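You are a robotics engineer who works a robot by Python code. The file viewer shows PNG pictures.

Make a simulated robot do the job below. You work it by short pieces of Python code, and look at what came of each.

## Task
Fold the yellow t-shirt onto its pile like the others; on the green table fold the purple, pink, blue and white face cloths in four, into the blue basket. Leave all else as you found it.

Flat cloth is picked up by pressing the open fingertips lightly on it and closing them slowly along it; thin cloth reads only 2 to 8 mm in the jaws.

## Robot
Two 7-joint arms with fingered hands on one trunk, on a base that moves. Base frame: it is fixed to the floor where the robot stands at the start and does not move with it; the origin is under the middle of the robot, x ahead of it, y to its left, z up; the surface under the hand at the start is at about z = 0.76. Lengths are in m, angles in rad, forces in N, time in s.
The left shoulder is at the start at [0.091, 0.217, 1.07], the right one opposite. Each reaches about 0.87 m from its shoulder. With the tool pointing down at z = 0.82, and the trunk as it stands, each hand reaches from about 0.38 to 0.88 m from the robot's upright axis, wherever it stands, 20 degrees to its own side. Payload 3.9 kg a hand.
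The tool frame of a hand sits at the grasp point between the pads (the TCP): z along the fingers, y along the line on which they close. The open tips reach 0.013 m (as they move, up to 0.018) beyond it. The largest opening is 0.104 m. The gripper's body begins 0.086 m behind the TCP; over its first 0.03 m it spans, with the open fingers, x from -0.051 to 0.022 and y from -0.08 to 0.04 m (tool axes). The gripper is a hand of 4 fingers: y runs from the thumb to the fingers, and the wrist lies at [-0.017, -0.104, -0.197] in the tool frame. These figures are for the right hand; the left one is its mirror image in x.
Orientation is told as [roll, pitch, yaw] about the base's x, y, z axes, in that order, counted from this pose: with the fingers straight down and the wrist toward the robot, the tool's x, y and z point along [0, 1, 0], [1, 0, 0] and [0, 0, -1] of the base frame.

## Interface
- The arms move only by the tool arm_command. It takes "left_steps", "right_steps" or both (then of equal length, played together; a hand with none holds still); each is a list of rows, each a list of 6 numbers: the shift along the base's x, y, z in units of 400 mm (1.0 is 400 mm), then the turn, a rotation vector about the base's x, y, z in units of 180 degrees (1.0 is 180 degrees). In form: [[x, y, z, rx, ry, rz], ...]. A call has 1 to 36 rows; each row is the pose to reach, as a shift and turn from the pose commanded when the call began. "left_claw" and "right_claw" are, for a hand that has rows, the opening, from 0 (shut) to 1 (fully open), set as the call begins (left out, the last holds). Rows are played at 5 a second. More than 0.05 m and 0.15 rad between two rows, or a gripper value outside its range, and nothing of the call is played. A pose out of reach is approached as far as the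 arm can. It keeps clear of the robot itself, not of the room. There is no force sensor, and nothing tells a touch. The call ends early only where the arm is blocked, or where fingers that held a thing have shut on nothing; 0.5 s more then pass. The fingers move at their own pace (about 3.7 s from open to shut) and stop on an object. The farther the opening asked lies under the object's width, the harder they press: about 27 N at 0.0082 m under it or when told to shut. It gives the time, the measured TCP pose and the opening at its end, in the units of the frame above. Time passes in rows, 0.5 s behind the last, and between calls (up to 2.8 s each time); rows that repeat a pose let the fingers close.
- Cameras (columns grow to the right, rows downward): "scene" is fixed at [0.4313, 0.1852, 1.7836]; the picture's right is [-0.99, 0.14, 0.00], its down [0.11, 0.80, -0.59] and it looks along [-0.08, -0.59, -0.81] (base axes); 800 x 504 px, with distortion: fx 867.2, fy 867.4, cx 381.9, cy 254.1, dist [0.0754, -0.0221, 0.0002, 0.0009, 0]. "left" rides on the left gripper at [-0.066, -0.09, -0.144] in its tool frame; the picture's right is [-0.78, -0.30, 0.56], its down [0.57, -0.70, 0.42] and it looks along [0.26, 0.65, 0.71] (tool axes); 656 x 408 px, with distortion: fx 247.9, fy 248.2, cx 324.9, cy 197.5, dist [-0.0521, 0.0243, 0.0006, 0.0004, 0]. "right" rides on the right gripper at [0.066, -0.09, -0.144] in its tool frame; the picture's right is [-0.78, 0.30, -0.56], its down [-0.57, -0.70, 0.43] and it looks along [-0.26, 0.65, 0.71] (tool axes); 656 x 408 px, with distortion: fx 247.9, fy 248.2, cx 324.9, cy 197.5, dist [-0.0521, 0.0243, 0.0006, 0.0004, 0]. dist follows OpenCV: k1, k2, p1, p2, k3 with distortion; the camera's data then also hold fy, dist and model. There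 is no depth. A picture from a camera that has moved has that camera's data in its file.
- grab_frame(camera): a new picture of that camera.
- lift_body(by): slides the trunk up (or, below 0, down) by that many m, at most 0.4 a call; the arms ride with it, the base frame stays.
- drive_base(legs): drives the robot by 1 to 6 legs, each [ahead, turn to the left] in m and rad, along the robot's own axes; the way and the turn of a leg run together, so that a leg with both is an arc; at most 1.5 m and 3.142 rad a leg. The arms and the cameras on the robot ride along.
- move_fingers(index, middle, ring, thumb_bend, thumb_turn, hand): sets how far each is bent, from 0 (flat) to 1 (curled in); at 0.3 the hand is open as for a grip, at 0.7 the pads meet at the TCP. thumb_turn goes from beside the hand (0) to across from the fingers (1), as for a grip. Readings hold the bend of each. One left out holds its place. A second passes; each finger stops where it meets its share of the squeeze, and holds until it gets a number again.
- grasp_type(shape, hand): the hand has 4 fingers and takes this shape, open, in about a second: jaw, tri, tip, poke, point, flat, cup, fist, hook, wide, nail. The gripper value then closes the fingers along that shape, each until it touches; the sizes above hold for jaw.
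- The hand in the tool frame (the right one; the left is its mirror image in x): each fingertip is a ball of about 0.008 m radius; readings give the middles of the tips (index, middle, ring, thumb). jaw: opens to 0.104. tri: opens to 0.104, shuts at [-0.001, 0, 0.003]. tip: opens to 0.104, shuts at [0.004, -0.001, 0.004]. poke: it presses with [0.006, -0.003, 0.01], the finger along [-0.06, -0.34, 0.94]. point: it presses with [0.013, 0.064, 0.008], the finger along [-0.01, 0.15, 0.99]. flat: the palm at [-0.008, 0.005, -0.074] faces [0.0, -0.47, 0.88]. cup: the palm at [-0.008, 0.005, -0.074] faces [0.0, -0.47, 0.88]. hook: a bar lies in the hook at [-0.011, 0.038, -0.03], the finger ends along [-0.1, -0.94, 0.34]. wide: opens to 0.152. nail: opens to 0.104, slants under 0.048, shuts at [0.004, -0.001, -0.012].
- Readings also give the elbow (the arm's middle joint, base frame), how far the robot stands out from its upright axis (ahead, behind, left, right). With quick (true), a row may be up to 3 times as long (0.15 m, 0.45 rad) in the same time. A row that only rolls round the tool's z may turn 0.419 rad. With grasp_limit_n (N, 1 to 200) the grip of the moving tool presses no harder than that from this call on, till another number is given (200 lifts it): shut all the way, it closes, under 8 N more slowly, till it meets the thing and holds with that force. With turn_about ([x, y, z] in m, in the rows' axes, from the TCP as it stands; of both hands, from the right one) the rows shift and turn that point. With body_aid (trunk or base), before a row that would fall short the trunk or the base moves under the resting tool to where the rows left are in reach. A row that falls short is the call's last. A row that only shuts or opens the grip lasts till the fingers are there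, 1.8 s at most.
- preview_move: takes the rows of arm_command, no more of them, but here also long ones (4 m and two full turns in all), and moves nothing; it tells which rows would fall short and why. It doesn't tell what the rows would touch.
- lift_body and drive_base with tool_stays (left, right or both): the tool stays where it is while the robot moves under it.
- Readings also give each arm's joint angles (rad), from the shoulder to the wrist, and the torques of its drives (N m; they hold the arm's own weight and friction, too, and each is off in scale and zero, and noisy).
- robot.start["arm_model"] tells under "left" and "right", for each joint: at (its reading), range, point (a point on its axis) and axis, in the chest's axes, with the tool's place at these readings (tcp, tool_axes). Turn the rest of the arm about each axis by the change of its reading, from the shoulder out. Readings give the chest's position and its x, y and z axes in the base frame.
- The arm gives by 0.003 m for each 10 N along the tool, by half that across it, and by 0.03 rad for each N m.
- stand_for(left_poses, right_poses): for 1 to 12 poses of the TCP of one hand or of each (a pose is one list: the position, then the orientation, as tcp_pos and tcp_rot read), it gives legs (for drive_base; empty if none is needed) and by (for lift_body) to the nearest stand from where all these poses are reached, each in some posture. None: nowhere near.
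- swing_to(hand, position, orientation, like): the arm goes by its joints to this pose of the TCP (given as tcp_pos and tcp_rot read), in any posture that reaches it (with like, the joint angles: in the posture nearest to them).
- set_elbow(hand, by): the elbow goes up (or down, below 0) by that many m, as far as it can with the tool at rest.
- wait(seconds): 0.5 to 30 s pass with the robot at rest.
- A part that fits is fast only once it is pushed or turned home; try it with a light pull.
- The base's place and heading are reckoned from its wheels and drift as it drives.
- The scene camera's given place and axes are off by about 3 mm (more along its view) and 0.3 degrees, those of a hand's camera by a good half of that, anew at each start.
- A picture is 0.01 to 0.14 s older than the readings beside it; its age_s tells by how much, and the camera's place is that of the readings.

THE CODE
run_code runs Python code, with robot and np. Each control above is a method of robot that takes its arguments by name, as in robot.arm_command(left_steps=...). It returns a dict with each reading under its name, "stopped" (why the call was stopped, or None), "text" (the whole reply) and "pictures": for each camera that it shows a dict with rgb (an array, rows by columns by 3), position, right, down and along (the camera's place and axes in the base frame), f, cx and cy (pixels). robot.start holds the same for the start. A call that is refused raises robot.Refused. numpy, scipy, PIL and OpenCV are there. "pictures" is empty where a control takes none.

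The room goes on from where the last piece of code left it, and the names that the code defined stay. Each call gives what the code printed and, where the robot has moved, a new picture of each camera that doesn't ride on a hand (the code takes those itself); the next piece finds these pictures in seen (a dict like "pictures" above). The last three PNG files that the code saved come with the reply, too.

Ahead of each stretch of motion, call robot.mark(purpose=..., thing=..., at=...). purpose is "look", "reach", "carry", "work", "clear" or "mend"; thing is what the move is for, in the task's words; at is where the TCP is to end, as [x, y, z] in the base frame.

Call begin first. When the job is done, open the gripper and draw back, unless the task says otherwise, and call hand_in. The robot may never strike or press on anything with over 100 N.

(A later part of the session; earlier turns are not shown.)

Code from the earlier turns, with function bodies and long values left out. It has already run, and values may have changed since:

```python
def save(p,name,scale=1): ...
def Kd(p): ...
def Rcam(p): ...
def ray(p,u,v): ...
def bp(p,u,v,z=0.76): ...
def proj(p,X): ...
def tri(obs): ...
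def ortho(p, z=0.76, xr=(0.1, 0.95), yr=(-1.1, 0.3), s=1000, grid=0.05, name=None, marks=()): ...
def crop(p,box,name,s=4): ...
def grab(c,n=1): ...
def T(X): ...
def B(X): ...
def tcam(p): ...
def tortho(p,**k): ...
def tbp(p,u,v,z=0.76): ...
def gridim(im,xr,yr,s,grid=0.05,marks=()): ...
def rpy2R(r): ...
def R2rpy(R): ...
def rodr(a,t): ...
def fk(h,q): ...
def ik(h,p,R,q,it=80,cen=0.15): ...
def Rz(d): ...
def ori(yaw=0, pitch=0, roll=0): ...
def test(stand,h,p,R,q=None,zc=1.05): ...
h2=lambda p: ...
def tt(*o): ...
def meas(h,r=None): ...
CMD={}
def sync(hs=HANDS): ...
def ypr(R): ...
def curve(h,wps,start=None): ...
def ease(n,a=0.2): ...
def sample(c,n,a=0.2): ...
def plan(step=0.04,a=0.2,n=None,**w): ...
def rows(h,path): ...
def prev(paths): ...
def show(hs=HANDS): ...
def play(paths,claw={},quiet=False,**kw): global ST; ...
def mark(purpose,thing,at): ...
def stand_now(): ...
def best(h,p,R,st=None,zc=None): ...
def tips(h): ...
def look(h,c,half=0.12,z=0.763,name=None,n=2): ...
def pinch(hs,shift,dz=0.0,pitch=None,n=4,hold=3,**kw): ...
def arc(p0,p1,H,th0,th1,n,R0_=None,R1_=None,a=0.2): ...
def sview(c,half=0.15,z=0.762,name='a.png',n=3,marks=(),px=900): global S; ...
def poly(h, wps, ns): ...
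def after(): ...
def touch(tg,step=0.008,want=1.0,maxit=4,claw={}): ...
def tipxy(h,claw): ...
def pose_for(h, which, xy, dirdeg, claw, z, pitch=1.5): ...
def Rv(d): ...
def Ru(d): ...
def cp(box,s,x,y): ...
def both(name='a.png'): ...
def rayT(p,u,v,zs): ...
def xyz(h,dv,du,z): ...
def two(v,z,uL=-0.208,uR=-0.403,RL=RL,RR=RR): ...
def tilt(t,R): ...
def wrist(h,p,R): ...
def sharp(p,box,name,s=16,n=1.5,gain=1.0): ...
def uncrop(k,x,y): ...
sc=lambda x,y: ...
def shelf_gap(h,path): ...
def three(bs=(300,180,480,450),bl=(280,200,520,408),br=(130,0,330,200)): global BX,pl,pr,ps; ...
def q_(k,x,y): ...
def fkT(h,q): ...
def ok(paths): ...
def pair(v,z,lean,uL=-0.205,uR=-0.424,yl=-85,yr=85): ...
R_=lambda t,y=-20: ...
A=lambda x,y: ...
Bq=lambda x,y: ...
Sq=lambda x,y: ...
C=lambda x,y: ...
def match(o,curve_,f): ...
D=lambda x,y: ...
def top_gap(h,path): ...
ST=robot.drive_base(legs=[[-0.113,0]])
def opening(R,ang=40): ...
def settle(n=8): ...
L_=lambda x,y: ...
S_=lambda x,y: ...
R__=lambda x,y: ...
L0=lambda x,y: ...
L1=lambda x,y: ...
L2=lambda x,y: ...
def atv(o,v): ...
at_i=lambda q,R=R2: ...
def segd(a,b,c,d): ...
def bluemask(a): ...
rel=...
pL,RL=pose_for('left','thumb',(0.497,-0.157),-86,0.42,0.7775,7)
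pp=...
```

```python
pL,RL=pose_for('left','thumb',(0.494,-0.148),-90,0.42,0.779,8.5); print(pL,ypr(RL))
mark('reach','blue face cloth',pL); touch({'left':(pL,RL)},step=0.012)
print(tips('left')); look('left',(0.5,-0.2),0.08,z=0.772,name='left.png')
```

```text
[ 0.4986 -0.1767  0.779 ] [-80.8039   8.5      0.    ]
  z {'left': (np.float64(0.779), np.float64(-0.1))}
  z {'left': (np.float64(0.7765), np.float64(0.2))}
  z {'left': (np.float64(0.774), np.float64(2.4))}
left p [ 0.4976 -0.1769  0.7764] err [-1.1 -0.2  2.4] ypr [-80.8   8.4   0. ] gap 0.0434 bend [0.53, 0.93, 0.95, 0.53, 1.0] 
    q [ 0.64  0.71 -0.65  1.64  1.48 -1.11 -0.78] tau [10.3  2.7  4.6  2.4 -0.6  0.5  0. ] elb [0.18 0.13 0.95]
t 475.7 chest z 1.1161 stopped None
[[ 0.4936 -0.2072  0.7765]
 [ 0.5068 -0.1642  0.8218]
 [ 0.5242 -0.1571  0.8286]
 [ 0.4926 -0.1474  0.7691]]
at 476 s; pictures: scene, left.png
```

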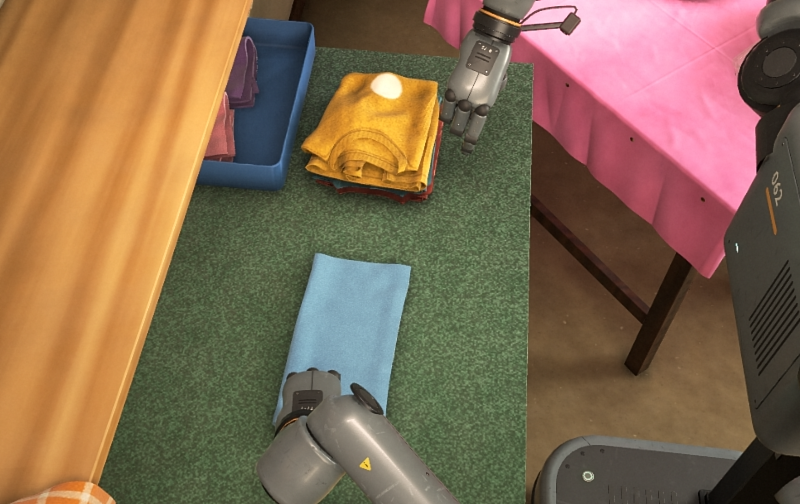

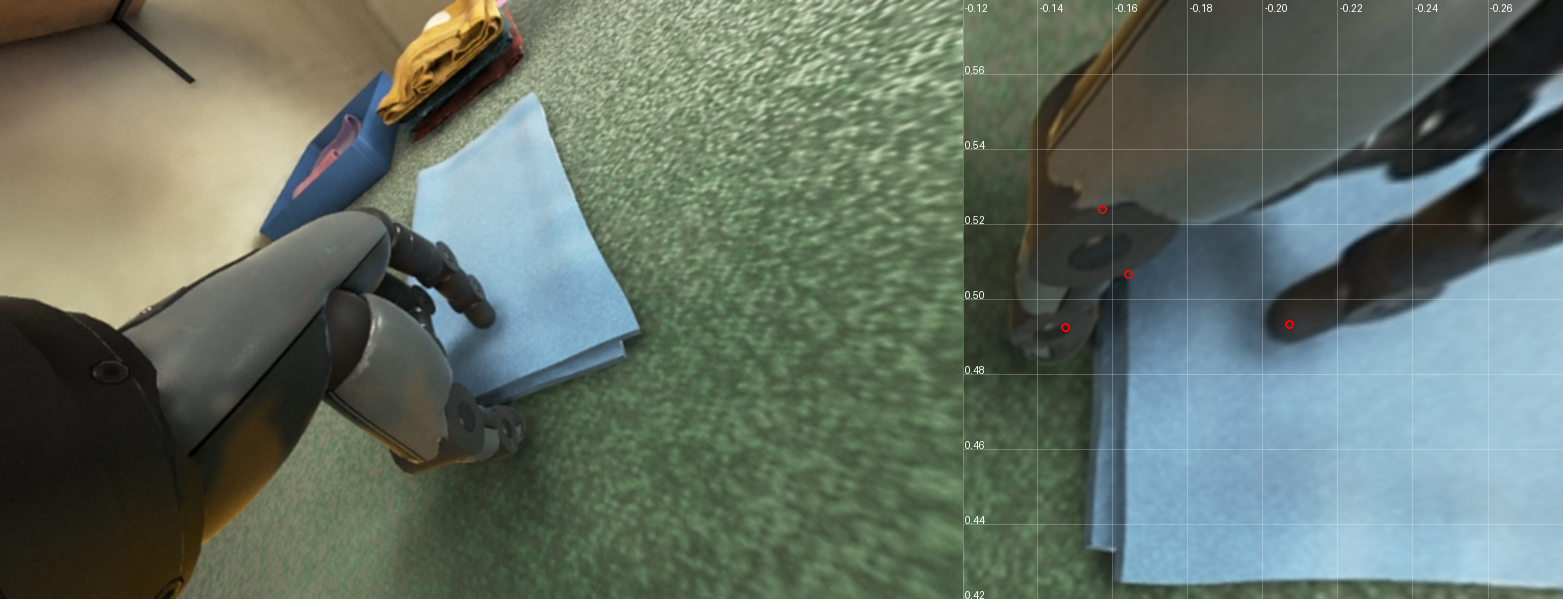

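```python
mark('reach','blue face cloth',CMD['left'][0]); pinch(['left'],0.014,dz=0.001,grasp_limit_n=12)
pl=grab('left',2); sharp(pl,(240,170,460,340),'left.png',6); pr=grab('right',2); sharp(pr,(290,60,420,200),'right.png',7)
```

```text
left p [ 0.4999 -0.1913  0.7768] err [-1.  -0.8  1.8] ypr [-80.8   8.6  -0.1] gap 0.0 bend [0.66, 0.93, 0.95, 0.7, 1.0] 
    q [ 0.66  0.68 -0.67  1.62  1.46 -1.1  -0.76] tau [10.3  3.4  4.9  2.8 -0.7  0.2  0. ] elb [0.19 0.12 0.95]
t 477.6 chest z 1.1161 stopped None
at 478 s; pictures: scene, left.png, right.png
```

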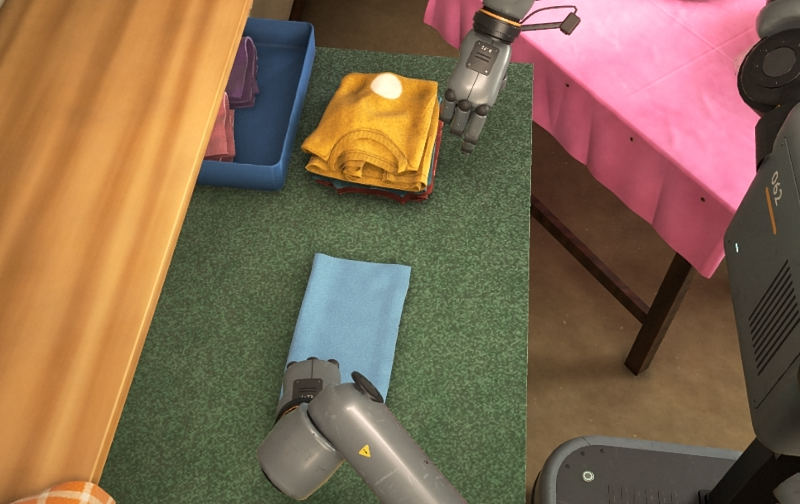

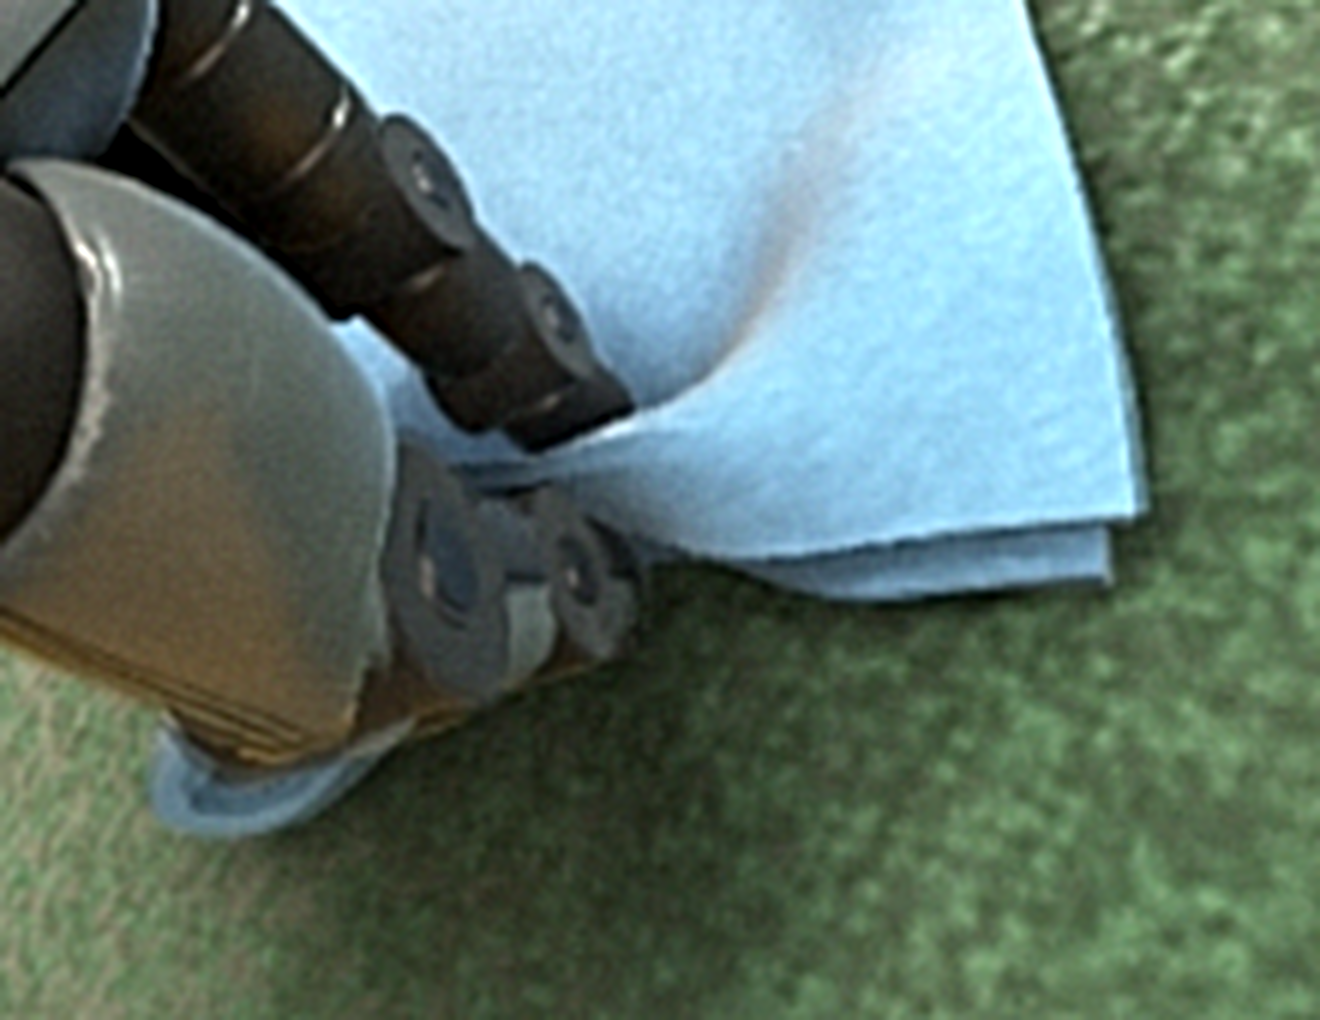

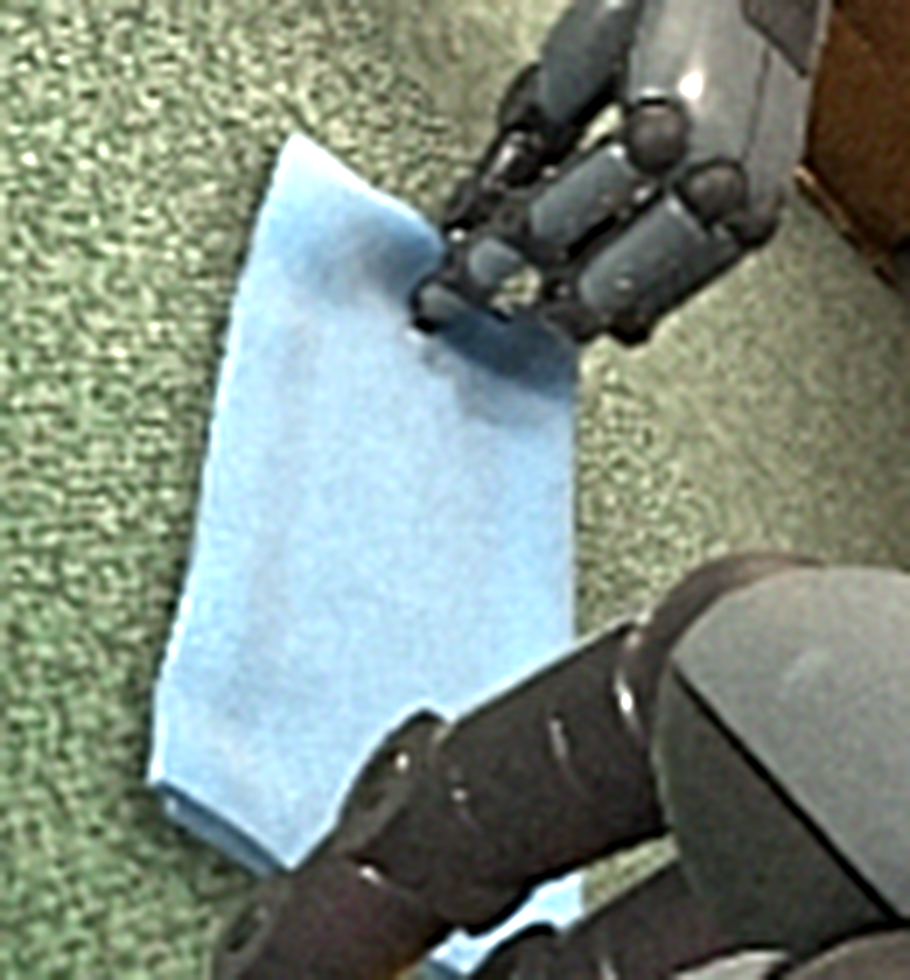

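```python
RL=CMD['left'][1]
pp=plan(step=0.02,left=[((0.499,-0.222,0.82),RL),((0.496,-0.275,0.857),ori(-82,8))]); print(ok(pp))
mark('work','blue face cloth',(0.496,-0.275,0.857)); play(pp)
pl=grab('left',2); sharp(pl,(240,120,520,380),'left.png',4); pr=grab('right',2); sharp(pr,(290,60,420,200),'right.png',7)
```

```text
(True, 'every row is in reach')
left p [ 0.495  -0.2758  0.8577] err [-1.  -0.8  0.7] ypr [-82.    8.2  -0.1] gap 0.0 bend [0.69, 1.0, 1.0, 0.7, 1.0] 
    q [ 0.84  0.6  -0.72  1.69  1.4  -1.15 -0.5 ] tau [12.1  1.8  6.   2.5 -0.6  1.1  0. ] elb [0.23 0.08 0.98]
t 480.1 chest z 1.1155 stopped None
at 480 s; pictures: scene, left.png, right.png
```

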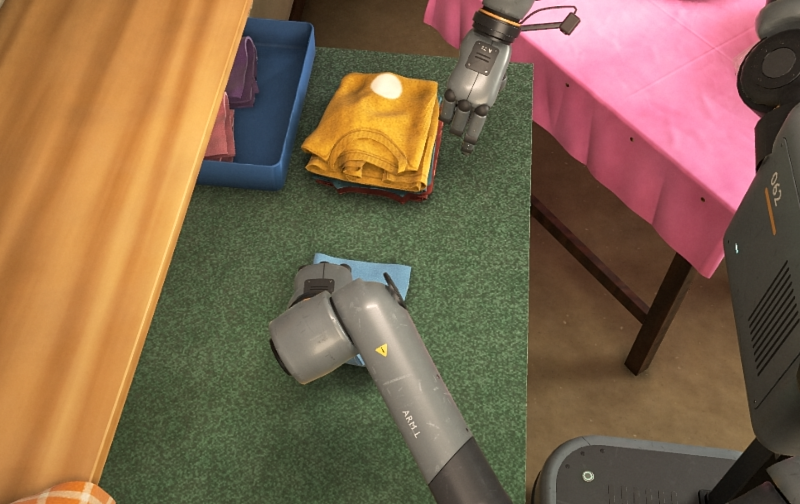

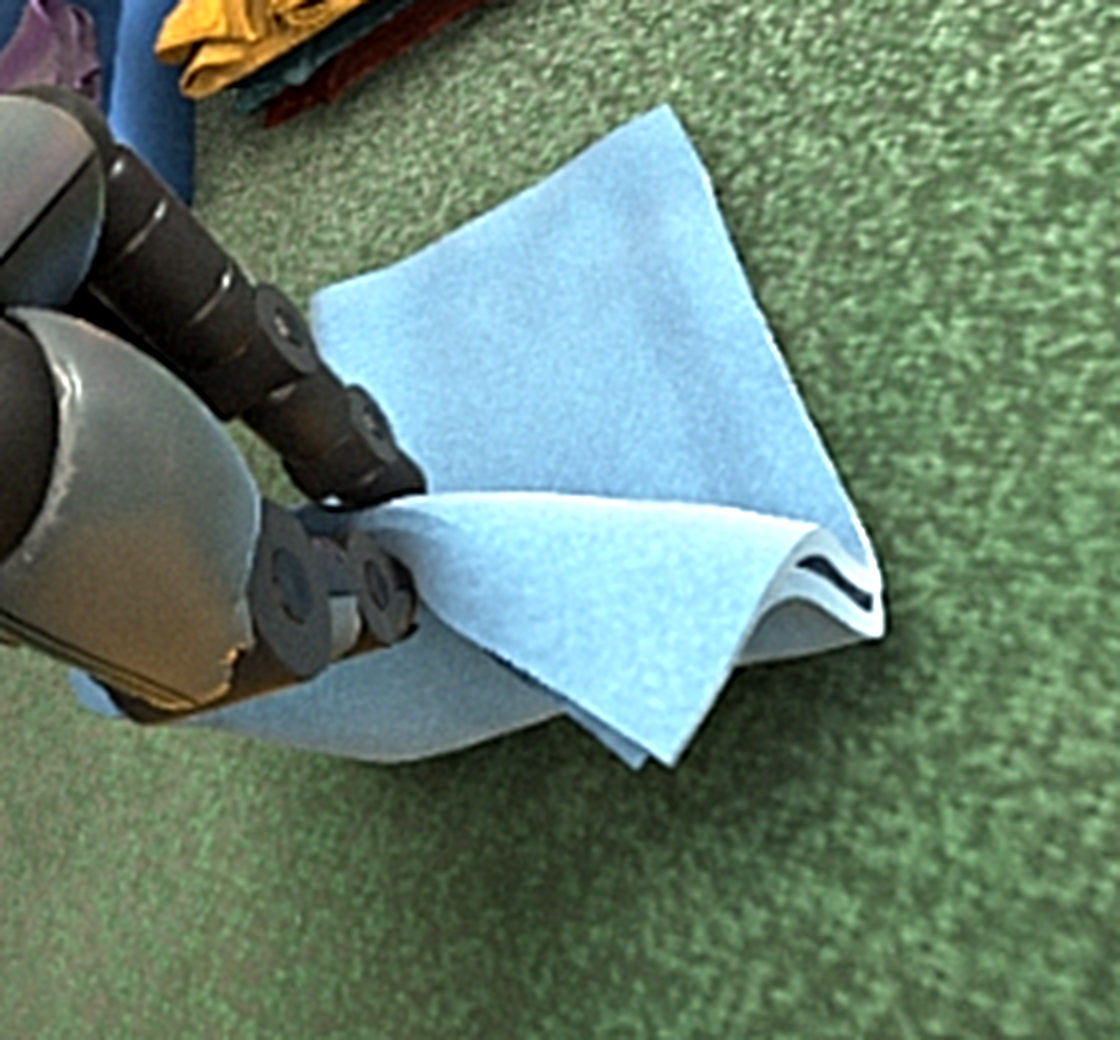

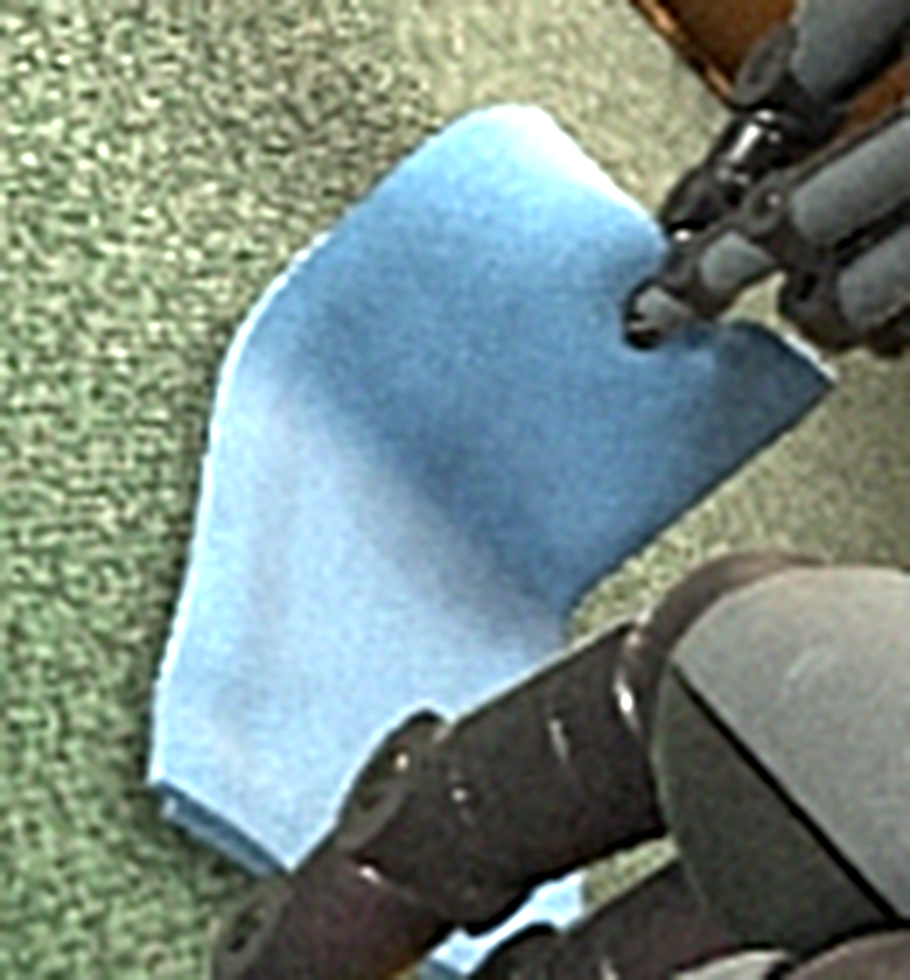

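```python
pp=plan(step=0.02,left=[((0.493,-0.33,0.85),ori(-84,6)),((0.488,-0.381,0.808),ori(-85,5))]); print(ok(pp))
mark('work','blue face cloth',(0.488,-0.381,0.808)); play(pp)
pl=grab('left',2); sharp(pl,(240,120,520,380),'left.png',4); pr=grab('right',2); sharp(pr,(290,60,420,220),'right.png',7); sview((0.49,-0.36),0.12,z=0.775,name='scene.png')
```

```text
(True, 'every row is in reach')
left p [ 0.4868 -0.3814  0.8082] err [-1.2 -0.4  0.2] ypr [-84.8   5.4  -0.2] gap 0.0 bend [0.69, 1.0, 1.0, 0.7, 1.0] 
    q [ 0.95  0.32 -0.89  1.44  1.27 -1.07 -0.48] tau [12.1  1.1  5.   3.8 -0.8  1.   0.1] elb [ 0.25 -0.    0.97]
t 481.9 chest z 1.1155 stopped None
at 482 s; pictures: scene, left.png, right.png, scene.png
```

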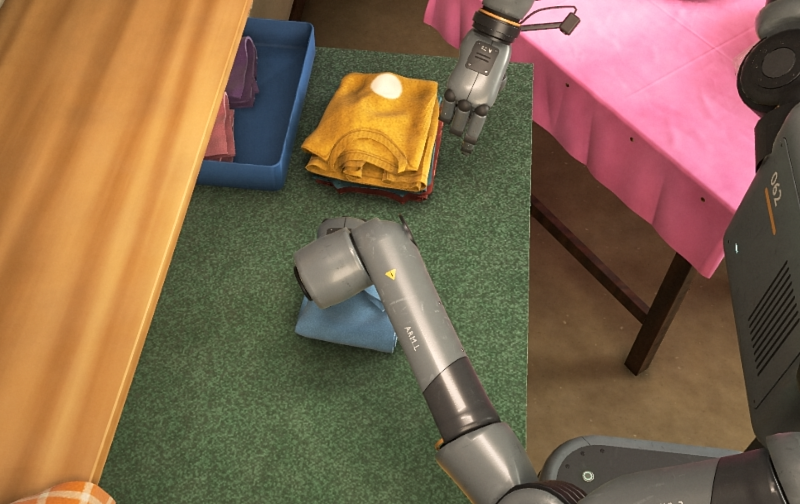

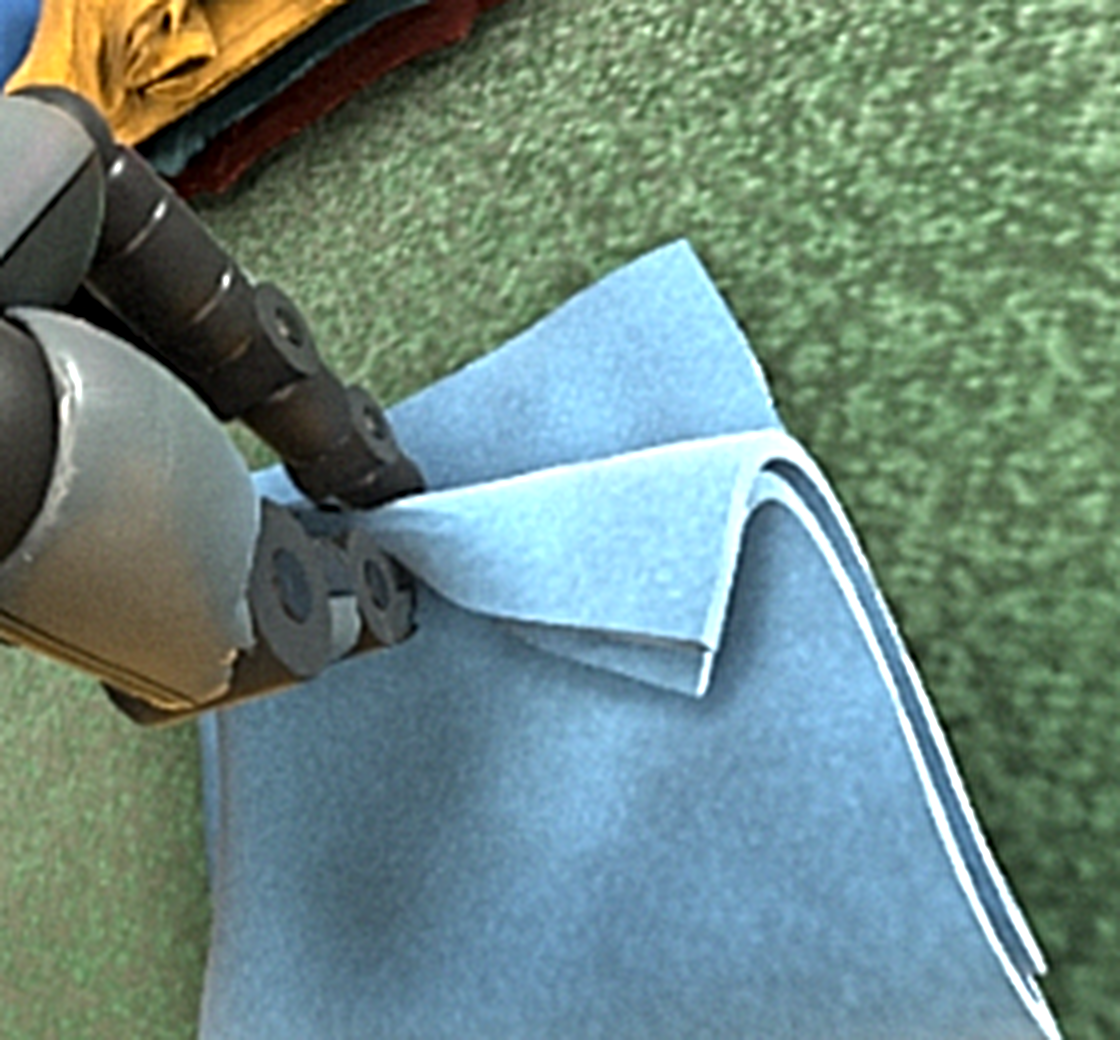

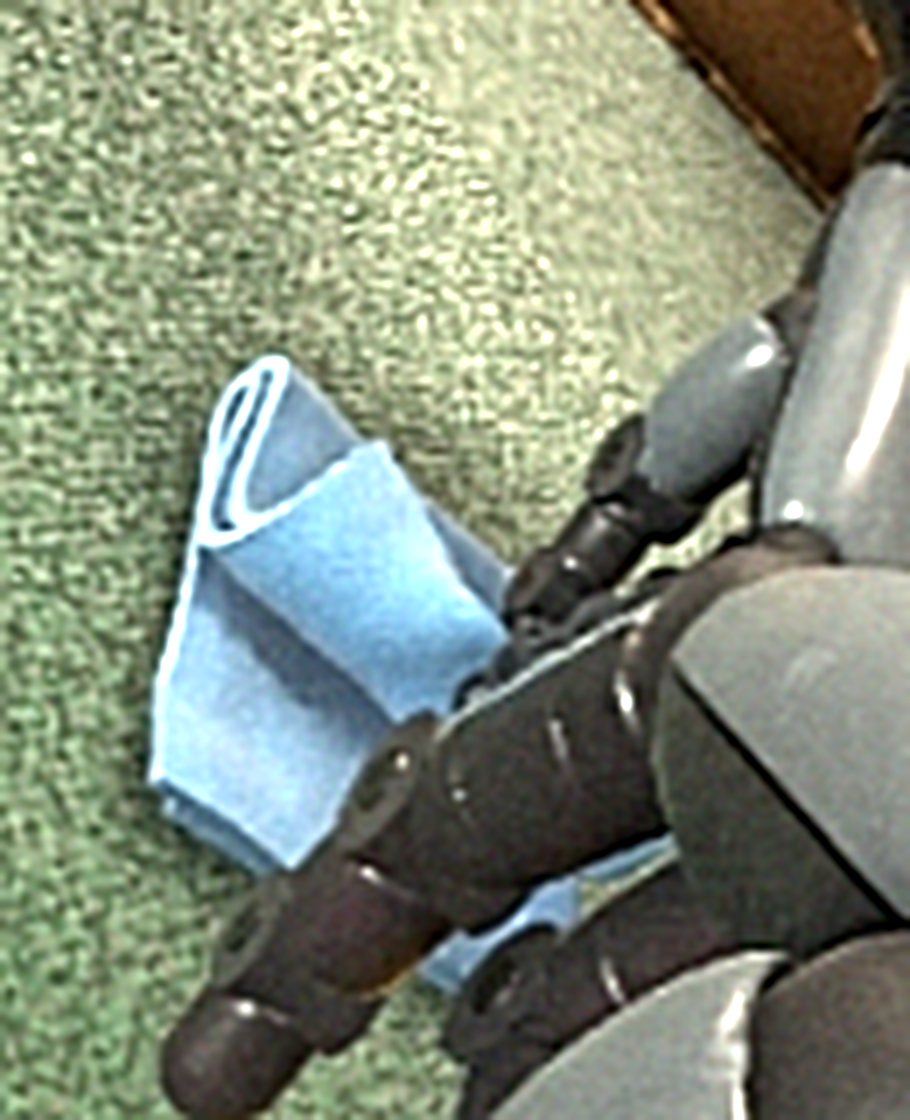

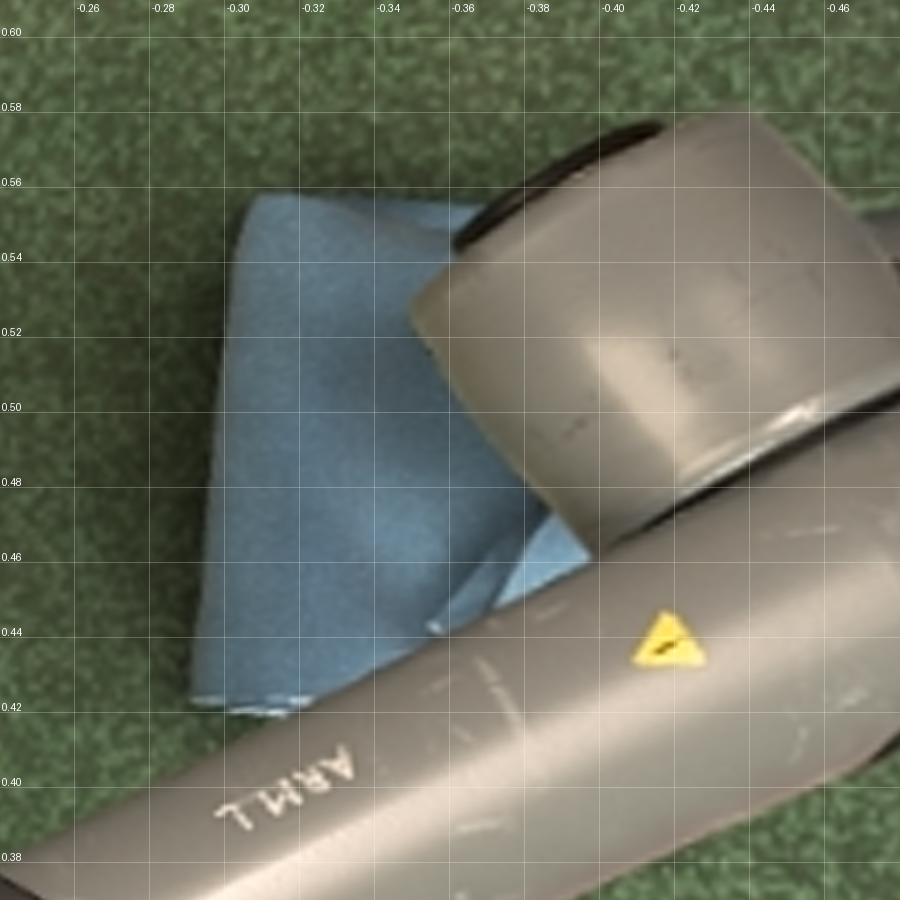

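```python
pp={'left':poly('left',[((0.487,-0.388,0.807),ori(-85,-3)),((0.485,-0.42,0.805),ori(-85,-3)),((0.484,-0.45,0.808),ori(-85,0)),((0.483,-0.457,0.83),ori(-85,2)),((0.48,-0.42,0.865),ori(-80,6))],[3,3,2,1,2])}; print(ok(pp))
mark('work','blue face cloth',(0.484,-0.45,0.808)); play(pp,claw={'left':0.25})
look('left',(0.49,-0.36),0.11,z=0.78,name='left.png'); pr=grab('right',2); sharp(pr,(290,60,420,220),'right.png',6)
```

```text
(True, 'every row is in reach')
left p [ 0.4786 -0.4199  0.8654] err [-1.4  0.1  0.4] ypr [-80.1   6.1   0.1] gap 0.0266 bend [0.61, 0.93, 0.95, 0.6, 1.0] 
    q [ 1.03  0.29 -0.89  1.5   1.18 -1.09 -0.24] tau [12.8  0.2  5.9  2.9 -0.8  0.9 -0. ] elb [ 0.26 -0.02  0.99]
t 484.7 chest z 1.1144 stopped None
at 485 s; pictures: scene, left.png, right.png
```

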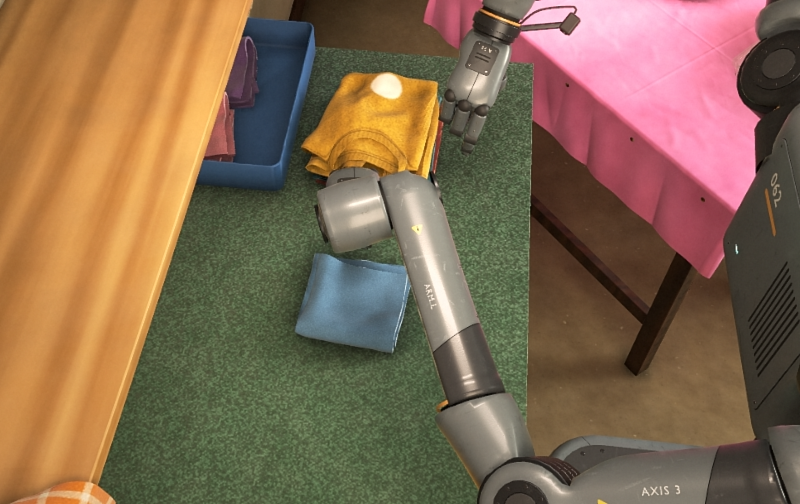

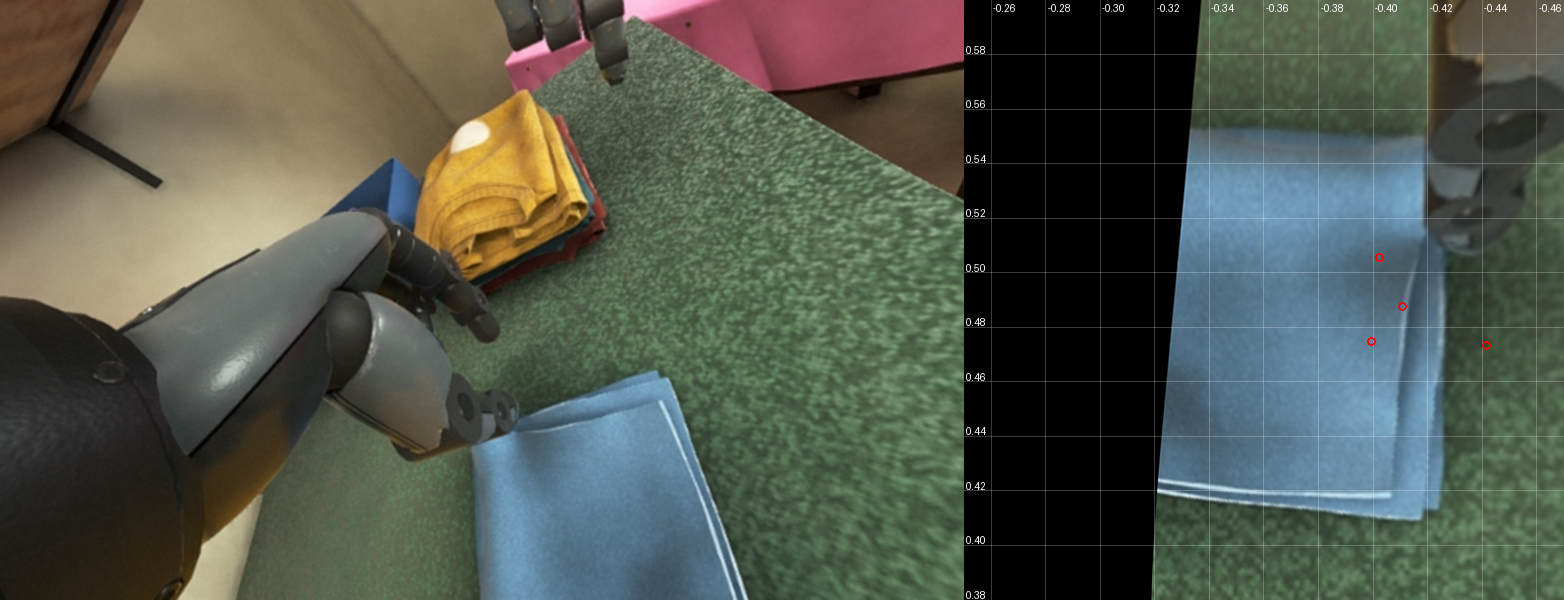

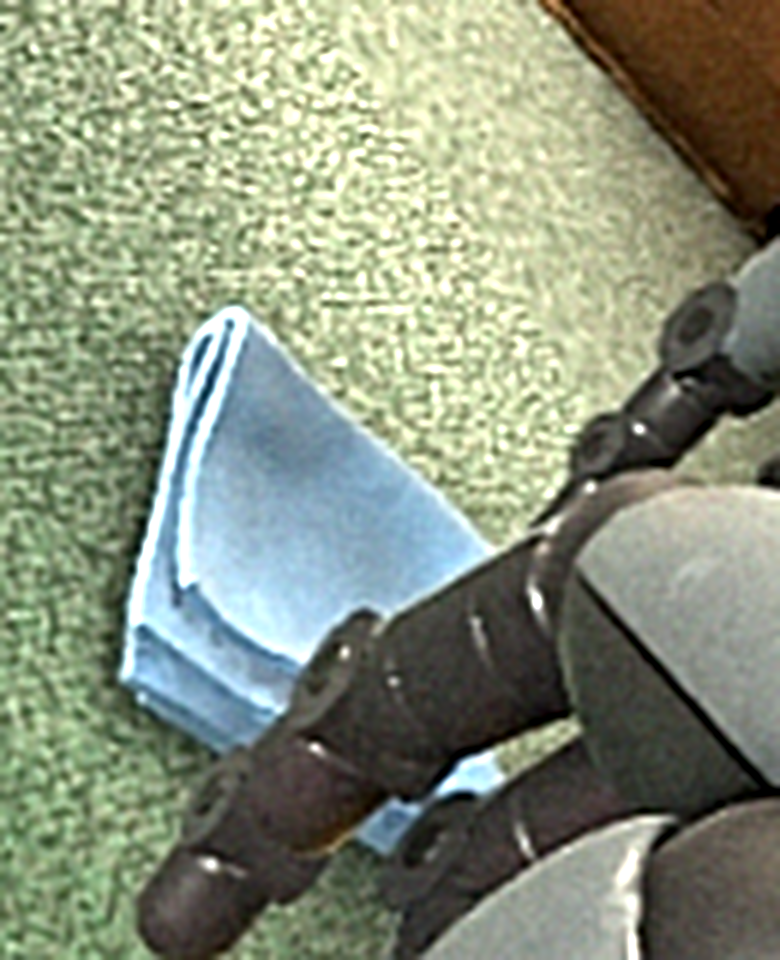

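```python
pR,RR=pose_for('right','index',(0.488,-0.284),88,0.44,0.782,-12); print(pR,ypr(RR))
pp=plan(step=0.035,left=[((0.45,-0.25,0.89),ori(-68,10,-2)),((0.42,-0.10,0.895),ori(-58,12,-5))],right=[((0.375,-0.50,0.885),ori(75,-4,-5)),((0.45,-0.385,0.865),ori(78,-9,-2)),(pR+[0,0,0.048],RR)])
print(len(pp['left']),ok(pp),min(np.linalg.norm(l[0]-r[0]) for l,r in zip(pp['left'],pp['right'])))
mark('reach','blue face cloth',pR+[0,0,0.048]); play(pp)
look('right',(0.49,-0.34),0.1,z=0.775,name='right.png'); look('left',(0.49,-0.34),0.1,z=0.772,name='left.png')
```

```text
[ 0.492  -0.3137  0.782 ] [ 79.1136 -12.       0.    ]
12 (True, 'every row is in reach') 0.19169495501894906
left p [ 0.4183 -0.0998  0.895 ] err [-1.7  0.2  0. ] ypr [-58.   12.1  -5.1] gap 0.0266 bend [0.61, 0.93, 0.95, 0.6, 1.0] 
    q [ 0.26  1.06 -0.24  2.23  1.46 -1.07 -0.21] tau [ 7.7  4.5  5.4  2.2 -0.8  1.   0. ] elb [0.08 0.22 0.98]
right p [ 0.4907 -0.3129  0.8304] err [-1.3  0.7  0.4] ypr [ 78.9 -12.1  -0. ] gap 0.0444 bend [0.53, 0.93, 0.95, 0.54, 1.0] 
    q [ 1.27  0.87 -1.35  1.33 -1.29  1.03  2.35] tau [19.1  4.2 10.8 -0.2  0.8 -0.4 -0.1] elb [ 0.26 -0.62  1.1 ]
t 487.5 chest z 1.114 stopped None
at 488 s; pictures: scene, right.png, left.png
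```

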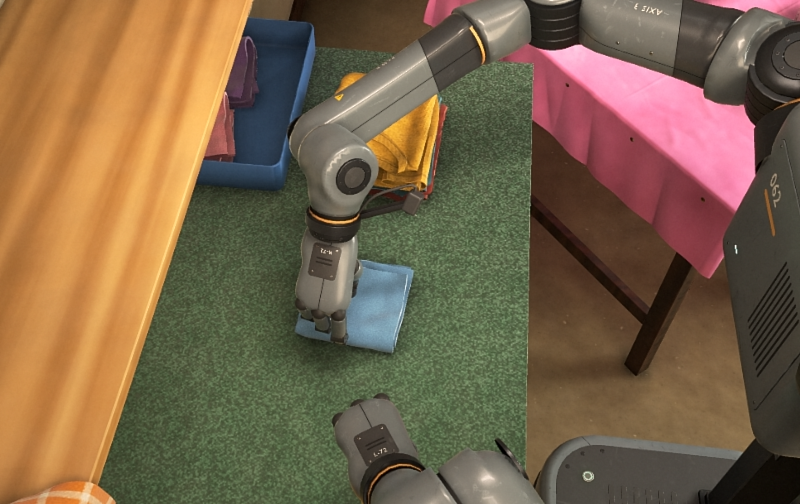

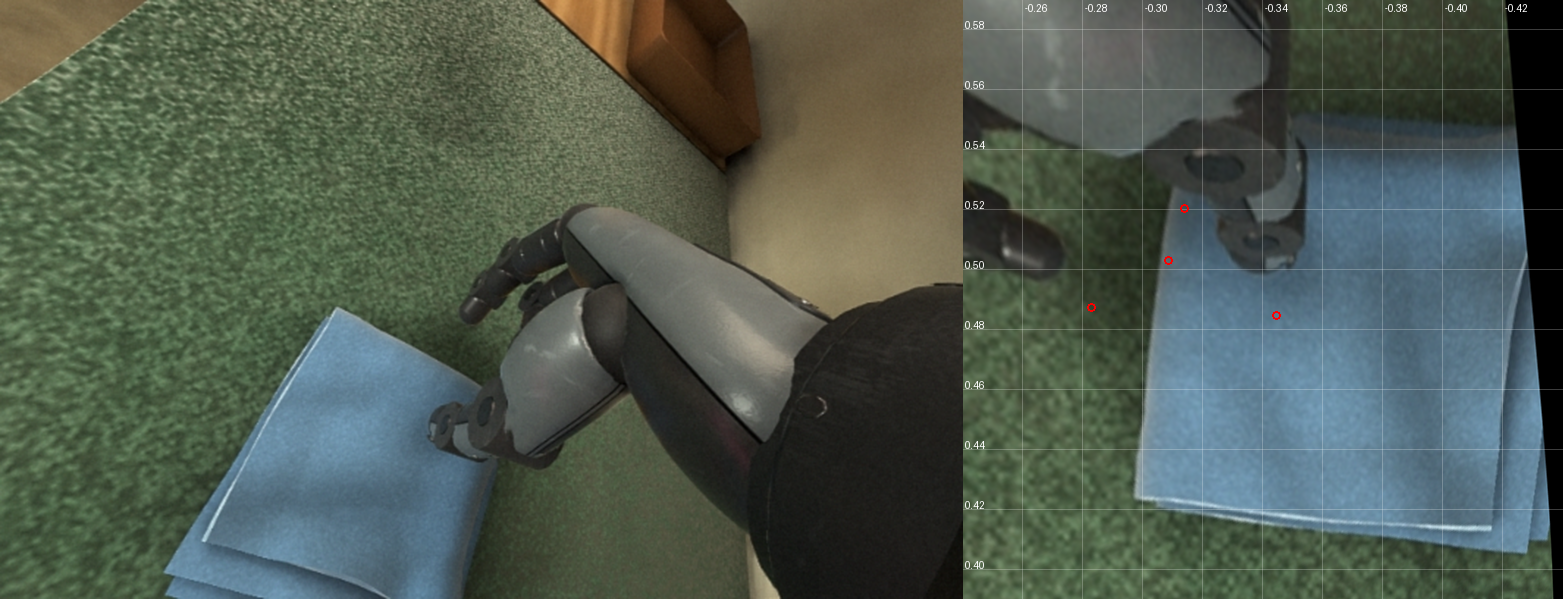

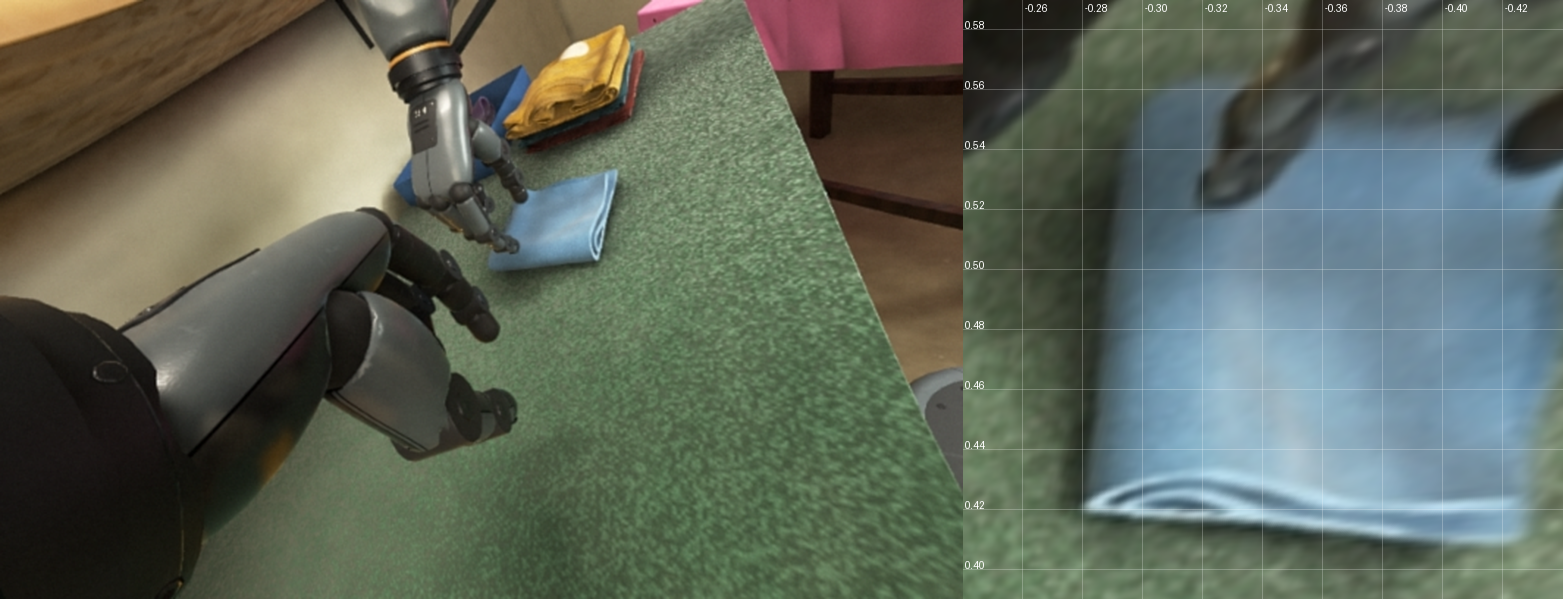

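```python
pR,RR=pose_for('right','index',(0.487,-0.2925),86,0.44,0.782,-12); print(pR,ypr(RR))
tst=poly('right',[(pR,RR),((0.492,-0.36,0.86),ori(70,-8)),((0.50,-0.40,0.93),ori(45,0)),((0.53,-0.44,0.965),tilt(15,ori(10))),((0.555,-0.47,0.975),R_(28))],[2,4,6,7,7])
r=robot.preview_move(right_steps=rows('right',tst)); print(r['text'][:600])
print(ST['right_joint angles']); print(best('right',pR,RR))
s,z=stand_now()
q=np.array(ST['right_joint angles'])
for p_,R in tst[::3]+[tst[-1]]:
    q,e,er,mg,pts=test(s,'right',p_,R,q,z); print(q.round(2),round(e,3),round(mg,2),pts[3].round(2))
```

```text
[ 0.4899 -0.3223  0.782 ] [ 77.1136 -12.       0.    ]
right hand would fall short: row 21, 22, 23, 24, 25, 26 (row 21: joint 5, 7 at its end (1 is at the shoulder); short by 0.006 m and 0.105 rad; another posture of the arm reaches the last pose; with body_aid the robot looks for a place from which the rows are in reach)
right fingertips at the last pose, as now bent (base frame): [[0.447, -0.602, 0.987], [0.39, -0.595, 1.013], [0.373, -0.608, 1.015], [0.397, -0.576, 0.959]]
[1.267, 0.871, -1.353, 1.33, -1.292, 1.033, 2.354]
(np.float64(0.83), array([ 1.01,  0.82, -1.1 ,  1.68,  1.42, -1.1 , -0.38]), array([ 0.24, -0.62,  1.04]))
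[ 1.33  0.88 -1.53  1.32 -1.17  0.91  2.31] 0.0 0.69 [ 0.26 -0.61  1.11]
[ 1.36  0.98 -1.57  1.4  -1.12  0.86  2.34] 0.0 0.67 [ 0.25 -0.64  1.13]
[ 1.47  1.14 -1.65  1.52 -1.03  0.8   2.42] 0.0 0.59 [ 0.22 -0.66  1.17]
[ 1.62  1.27 -1.8   1.64 -0.99  0.66  2.6 ] 0.0 0.4 [ 0.2  -0.68  1.2 ]
[ 1.83  1.36 -2.01  1.73 -1.05  0.51  2.87] 0.0 0.13 [ 0.17 -0.69  1.24]
[ 0.95  1.33 -0.8   1.8  -1.83  0.91  2.98] 0.018 0.02 [ 0.15 -0.72  1.12]
[ 0.46  0.2   0.23  2.   -2.84  1.57  2.98] 0.0 0.02 [ 0.15 -0.52  0.88]
[ 0.4   0.09  0.26  2.08 -2.84  1.47  2.98] 0.038 0.02 [ 0.14 -0.5   0.86]
[ 0.35 -0.1   0.29  2.18 -2.84  1.34  2.98] 0.088 0.02 [ 0.12 -0.45  0.85]
[ 0.33 -0.19  0.31  2.22 -2.84  1.29  2.98] 0.107 0.02 [ 0.11 -0.42  0.85]
at 488 s; pictures: scene
```

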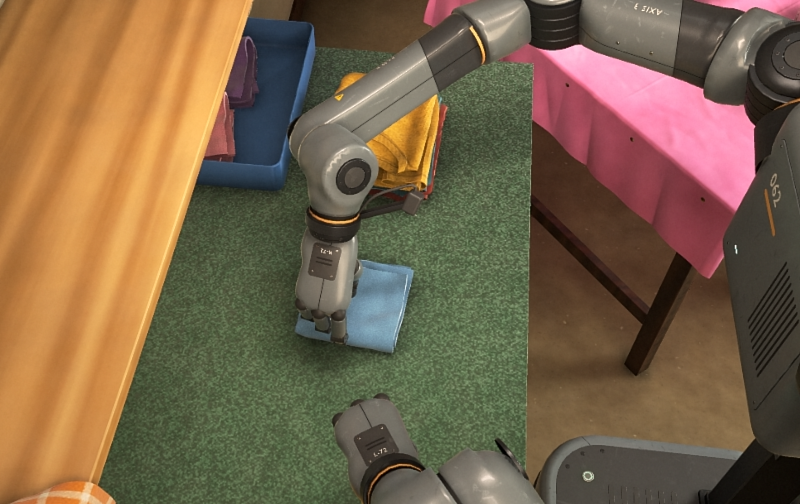

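```python
q0=np.array(ST['right_joint angles']); ph=pR+[0,0,0.05]
q1,e,er,mg,pts=test(s,'right',ph,RR,np.array([1.01,0.82,-1.1,1.68,1.42,-1.1,-0.38]),z); print(q1,e,pts)
```

```text
[ 1.0991  0.8863 -1.1021  1.7411  1.5091 -1.1417 -0.3444] 5.073557490830305e-08 [[-0.0107 -0.4033  1.1141]
 [ 0.0075 -0.4695  1.1248]
 [ 0.0718 -0.5251  1.1076]
 [ 0.241  -0.6323  1.0661]
 [ 0.3218 -0.5536  1.0583]
 [ 0.4927 -0.3858  1.046 ]
 [ 0.4978 -0.3632  0.9962]]
at 488 s; pictures: none, as the robot has not moved
```

```python
for t in np.linspace(0,1,9):
    p_,R,pts=fkT('right',q0+(q1-q0)*t); cam=p_+R@np.array([0.066,-0.09,-0.144]); print(round(t,2),p_.round(3),'cam',cam.round(2),'wrist',pts[5].round(2),shelf_gap('right',[(p_,R)]))
print(ST['right_tcp_pos'],ST['right_tcp_rot'],B(meas('right')[0]))
```

```text
0.0 [ 0.491 -0.312  0.83 ] cam [ 0.41 -0.36  0.99] wrist [ 0.5  -0.38  1.04] [0.077]
0.12 [ 0.509 -0.232  0.892] cam [ 0.42 -0.34  1.01] wrist [ 0.49 -0.37  1.07] [0.068]
0.25 [ 0.547 -0.192  0.964] cam [ 0.43 -0.32  1.02] wrist [ 0.5  -0.37  1.08] [0.059]
0.38 [ 0.598 -0.195  1.016] cam [ 0.46 -0.31  1.04] wrist [ 0.5  -0.38  1.09] [0.018]
0.5 [ 0.645 -0.227  1.025] cam [ 0.48 -0.31  1.04] wrist [ 0.5  -0.39  1.09] [-0.004]
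0.62 [ 0.666 -0.268  0.99 ] cam [ 0.49 -0.31  1.03] wrist [ 0.51 -0.39  1.09] [0.023]
0.75 [ 0.645 -0.301  0.929] cam [ 0.48 -0.33  1.01] wrist [ 0.51 -0.39  1.08] [0.049]
0.88 [ 0.583 -0.317  0.868] cam [ 0.45 -0.34  0.99] wrist [ 0.5  -0.39  1.06] [0.061]
1.0 [ 0.49  -0.322  0.832] cam [ 0.41 -0.36  0.99] wrist [ 0.49 -0.39  1.05] [0.079]
[0.3971, -0.4255, 0.8304] [0.0, 0.211, 1.124] [ 0.3971 -0.4255  0.8304]
at 488 s; pictures: none, as the robot has not moved
```

```python
def jpath(q0,q1,n=13):
    out=[fkT('right',q0+(q1-q0)*t) for t in np.linspace(0,1,n)]
    return min(shelf_gap('right',[(o[0],o[1]) for o in out])), min(o[0][2] for o in out).round(3), min(np.linalg.norm(o[0]-meas('left')[0]) for o in out).round(2), max(o[0][0] for o in out).round(2)
for tgt in [ph,(0.43,-0.34,0.84),(0.40,-0.35,0.84)]:
  for seed in [[1.01,0.82,-1.1,1.68,1.42,-1.1,-0.38],[1.4,0.9,-1.6,1.7,1.7,-0.8,-0.1],[1.7,0.9,-1.9,1.7,1.9,-0.7,0.0]]:
    q1,e,er,mg,pts=test(s,'right',np.array(tgt),RR,np.array(seed),z); print(np.round(tgt,2),q1.round(2),pts[3].round(2),jpath(q0,q1))
```

```text
[ 0.49 -0.32  0.83] [ 1.1   0.89 -1.1   1.74  1.51 -1.14 -0.34] [ 0.24 -0.63  1.07] (np.float64(-0.004), np.float64(0.83), np.float64(0.15), np.float64(0.66))
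[ 0.49 -0.32  0.83] [ 1.11  0.89 -1.12  1.74  1.52 -1.13 -0.34] [ 0.24 -0.63  1.07] (np.float64(-0.004), np.float64(0.83), np.float64(0.15), np.float64(0.66))
[ 0.49 -0.32  0.83] [ 1.12  0.9  -1.13  1.74  1.52 -1.12 -0.34] [ 0.24 -0.63  1.07] (np.float64(-0.004), np.float64(0.83), np.float64(0.15), np.float64(0.66))
[ 0.43 -0.34  0.84] [ 1.03  1.07 -1.09  2.02  1.48 -1.11 -0.23] [ 0.21 -0.67  1.08] (np.float64(0.011), np.float64(0.83), np.float64(0.15), np.float64(0.62))
[ 0.43 -0.34  0.84] [ 1.07  1.08 -1.13  2.03  1.5  -1.08 -0.23] [ 0.21 -0.67  1.09] (np.float64(0.012), np.float64(0.83), np.float64(0.15), np.float64(0.62))
[ 0.43 -0.34  0.84] [ 1.08  1.08 -1.14  2.03  1.51 -1.07 -0.23] [ 0.21 -0.67  1.09] (np.float64(0.013), np.float64(0.83), np.float64(0.15), np.float64(0.62))
[ 0.4  -0.35  0.84] [ 0.97  1.14 -1.06  2.15  1.46 -1.1  -0.19] [ 0.19 -0.69  1.08] (np.float64(0.024), np.float64(0.83), np.float64(0.15), np.float64(0.6))
[ 0.4  -0.35  0.84] [ 1.02  1.17 -1.12  2.15  1.48 -1.06 -0.19] [ 0.19 -0.69  1.09] (np.float64(0.026), np.float64(0.83), np.float64(0.15), np.float64(0.6))
[ 0.4  -0.35  0.84] [ 1.04  1.17 -1.14  2.15  1.49 -1.05 -0.19] [ 0.19 -0.69  1.09] (np.float64(0.027), np.float64(0.83), np.float64(0.15), np.float64(0.59))
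at 488 s; pictures: none, as the robot has not moved
```

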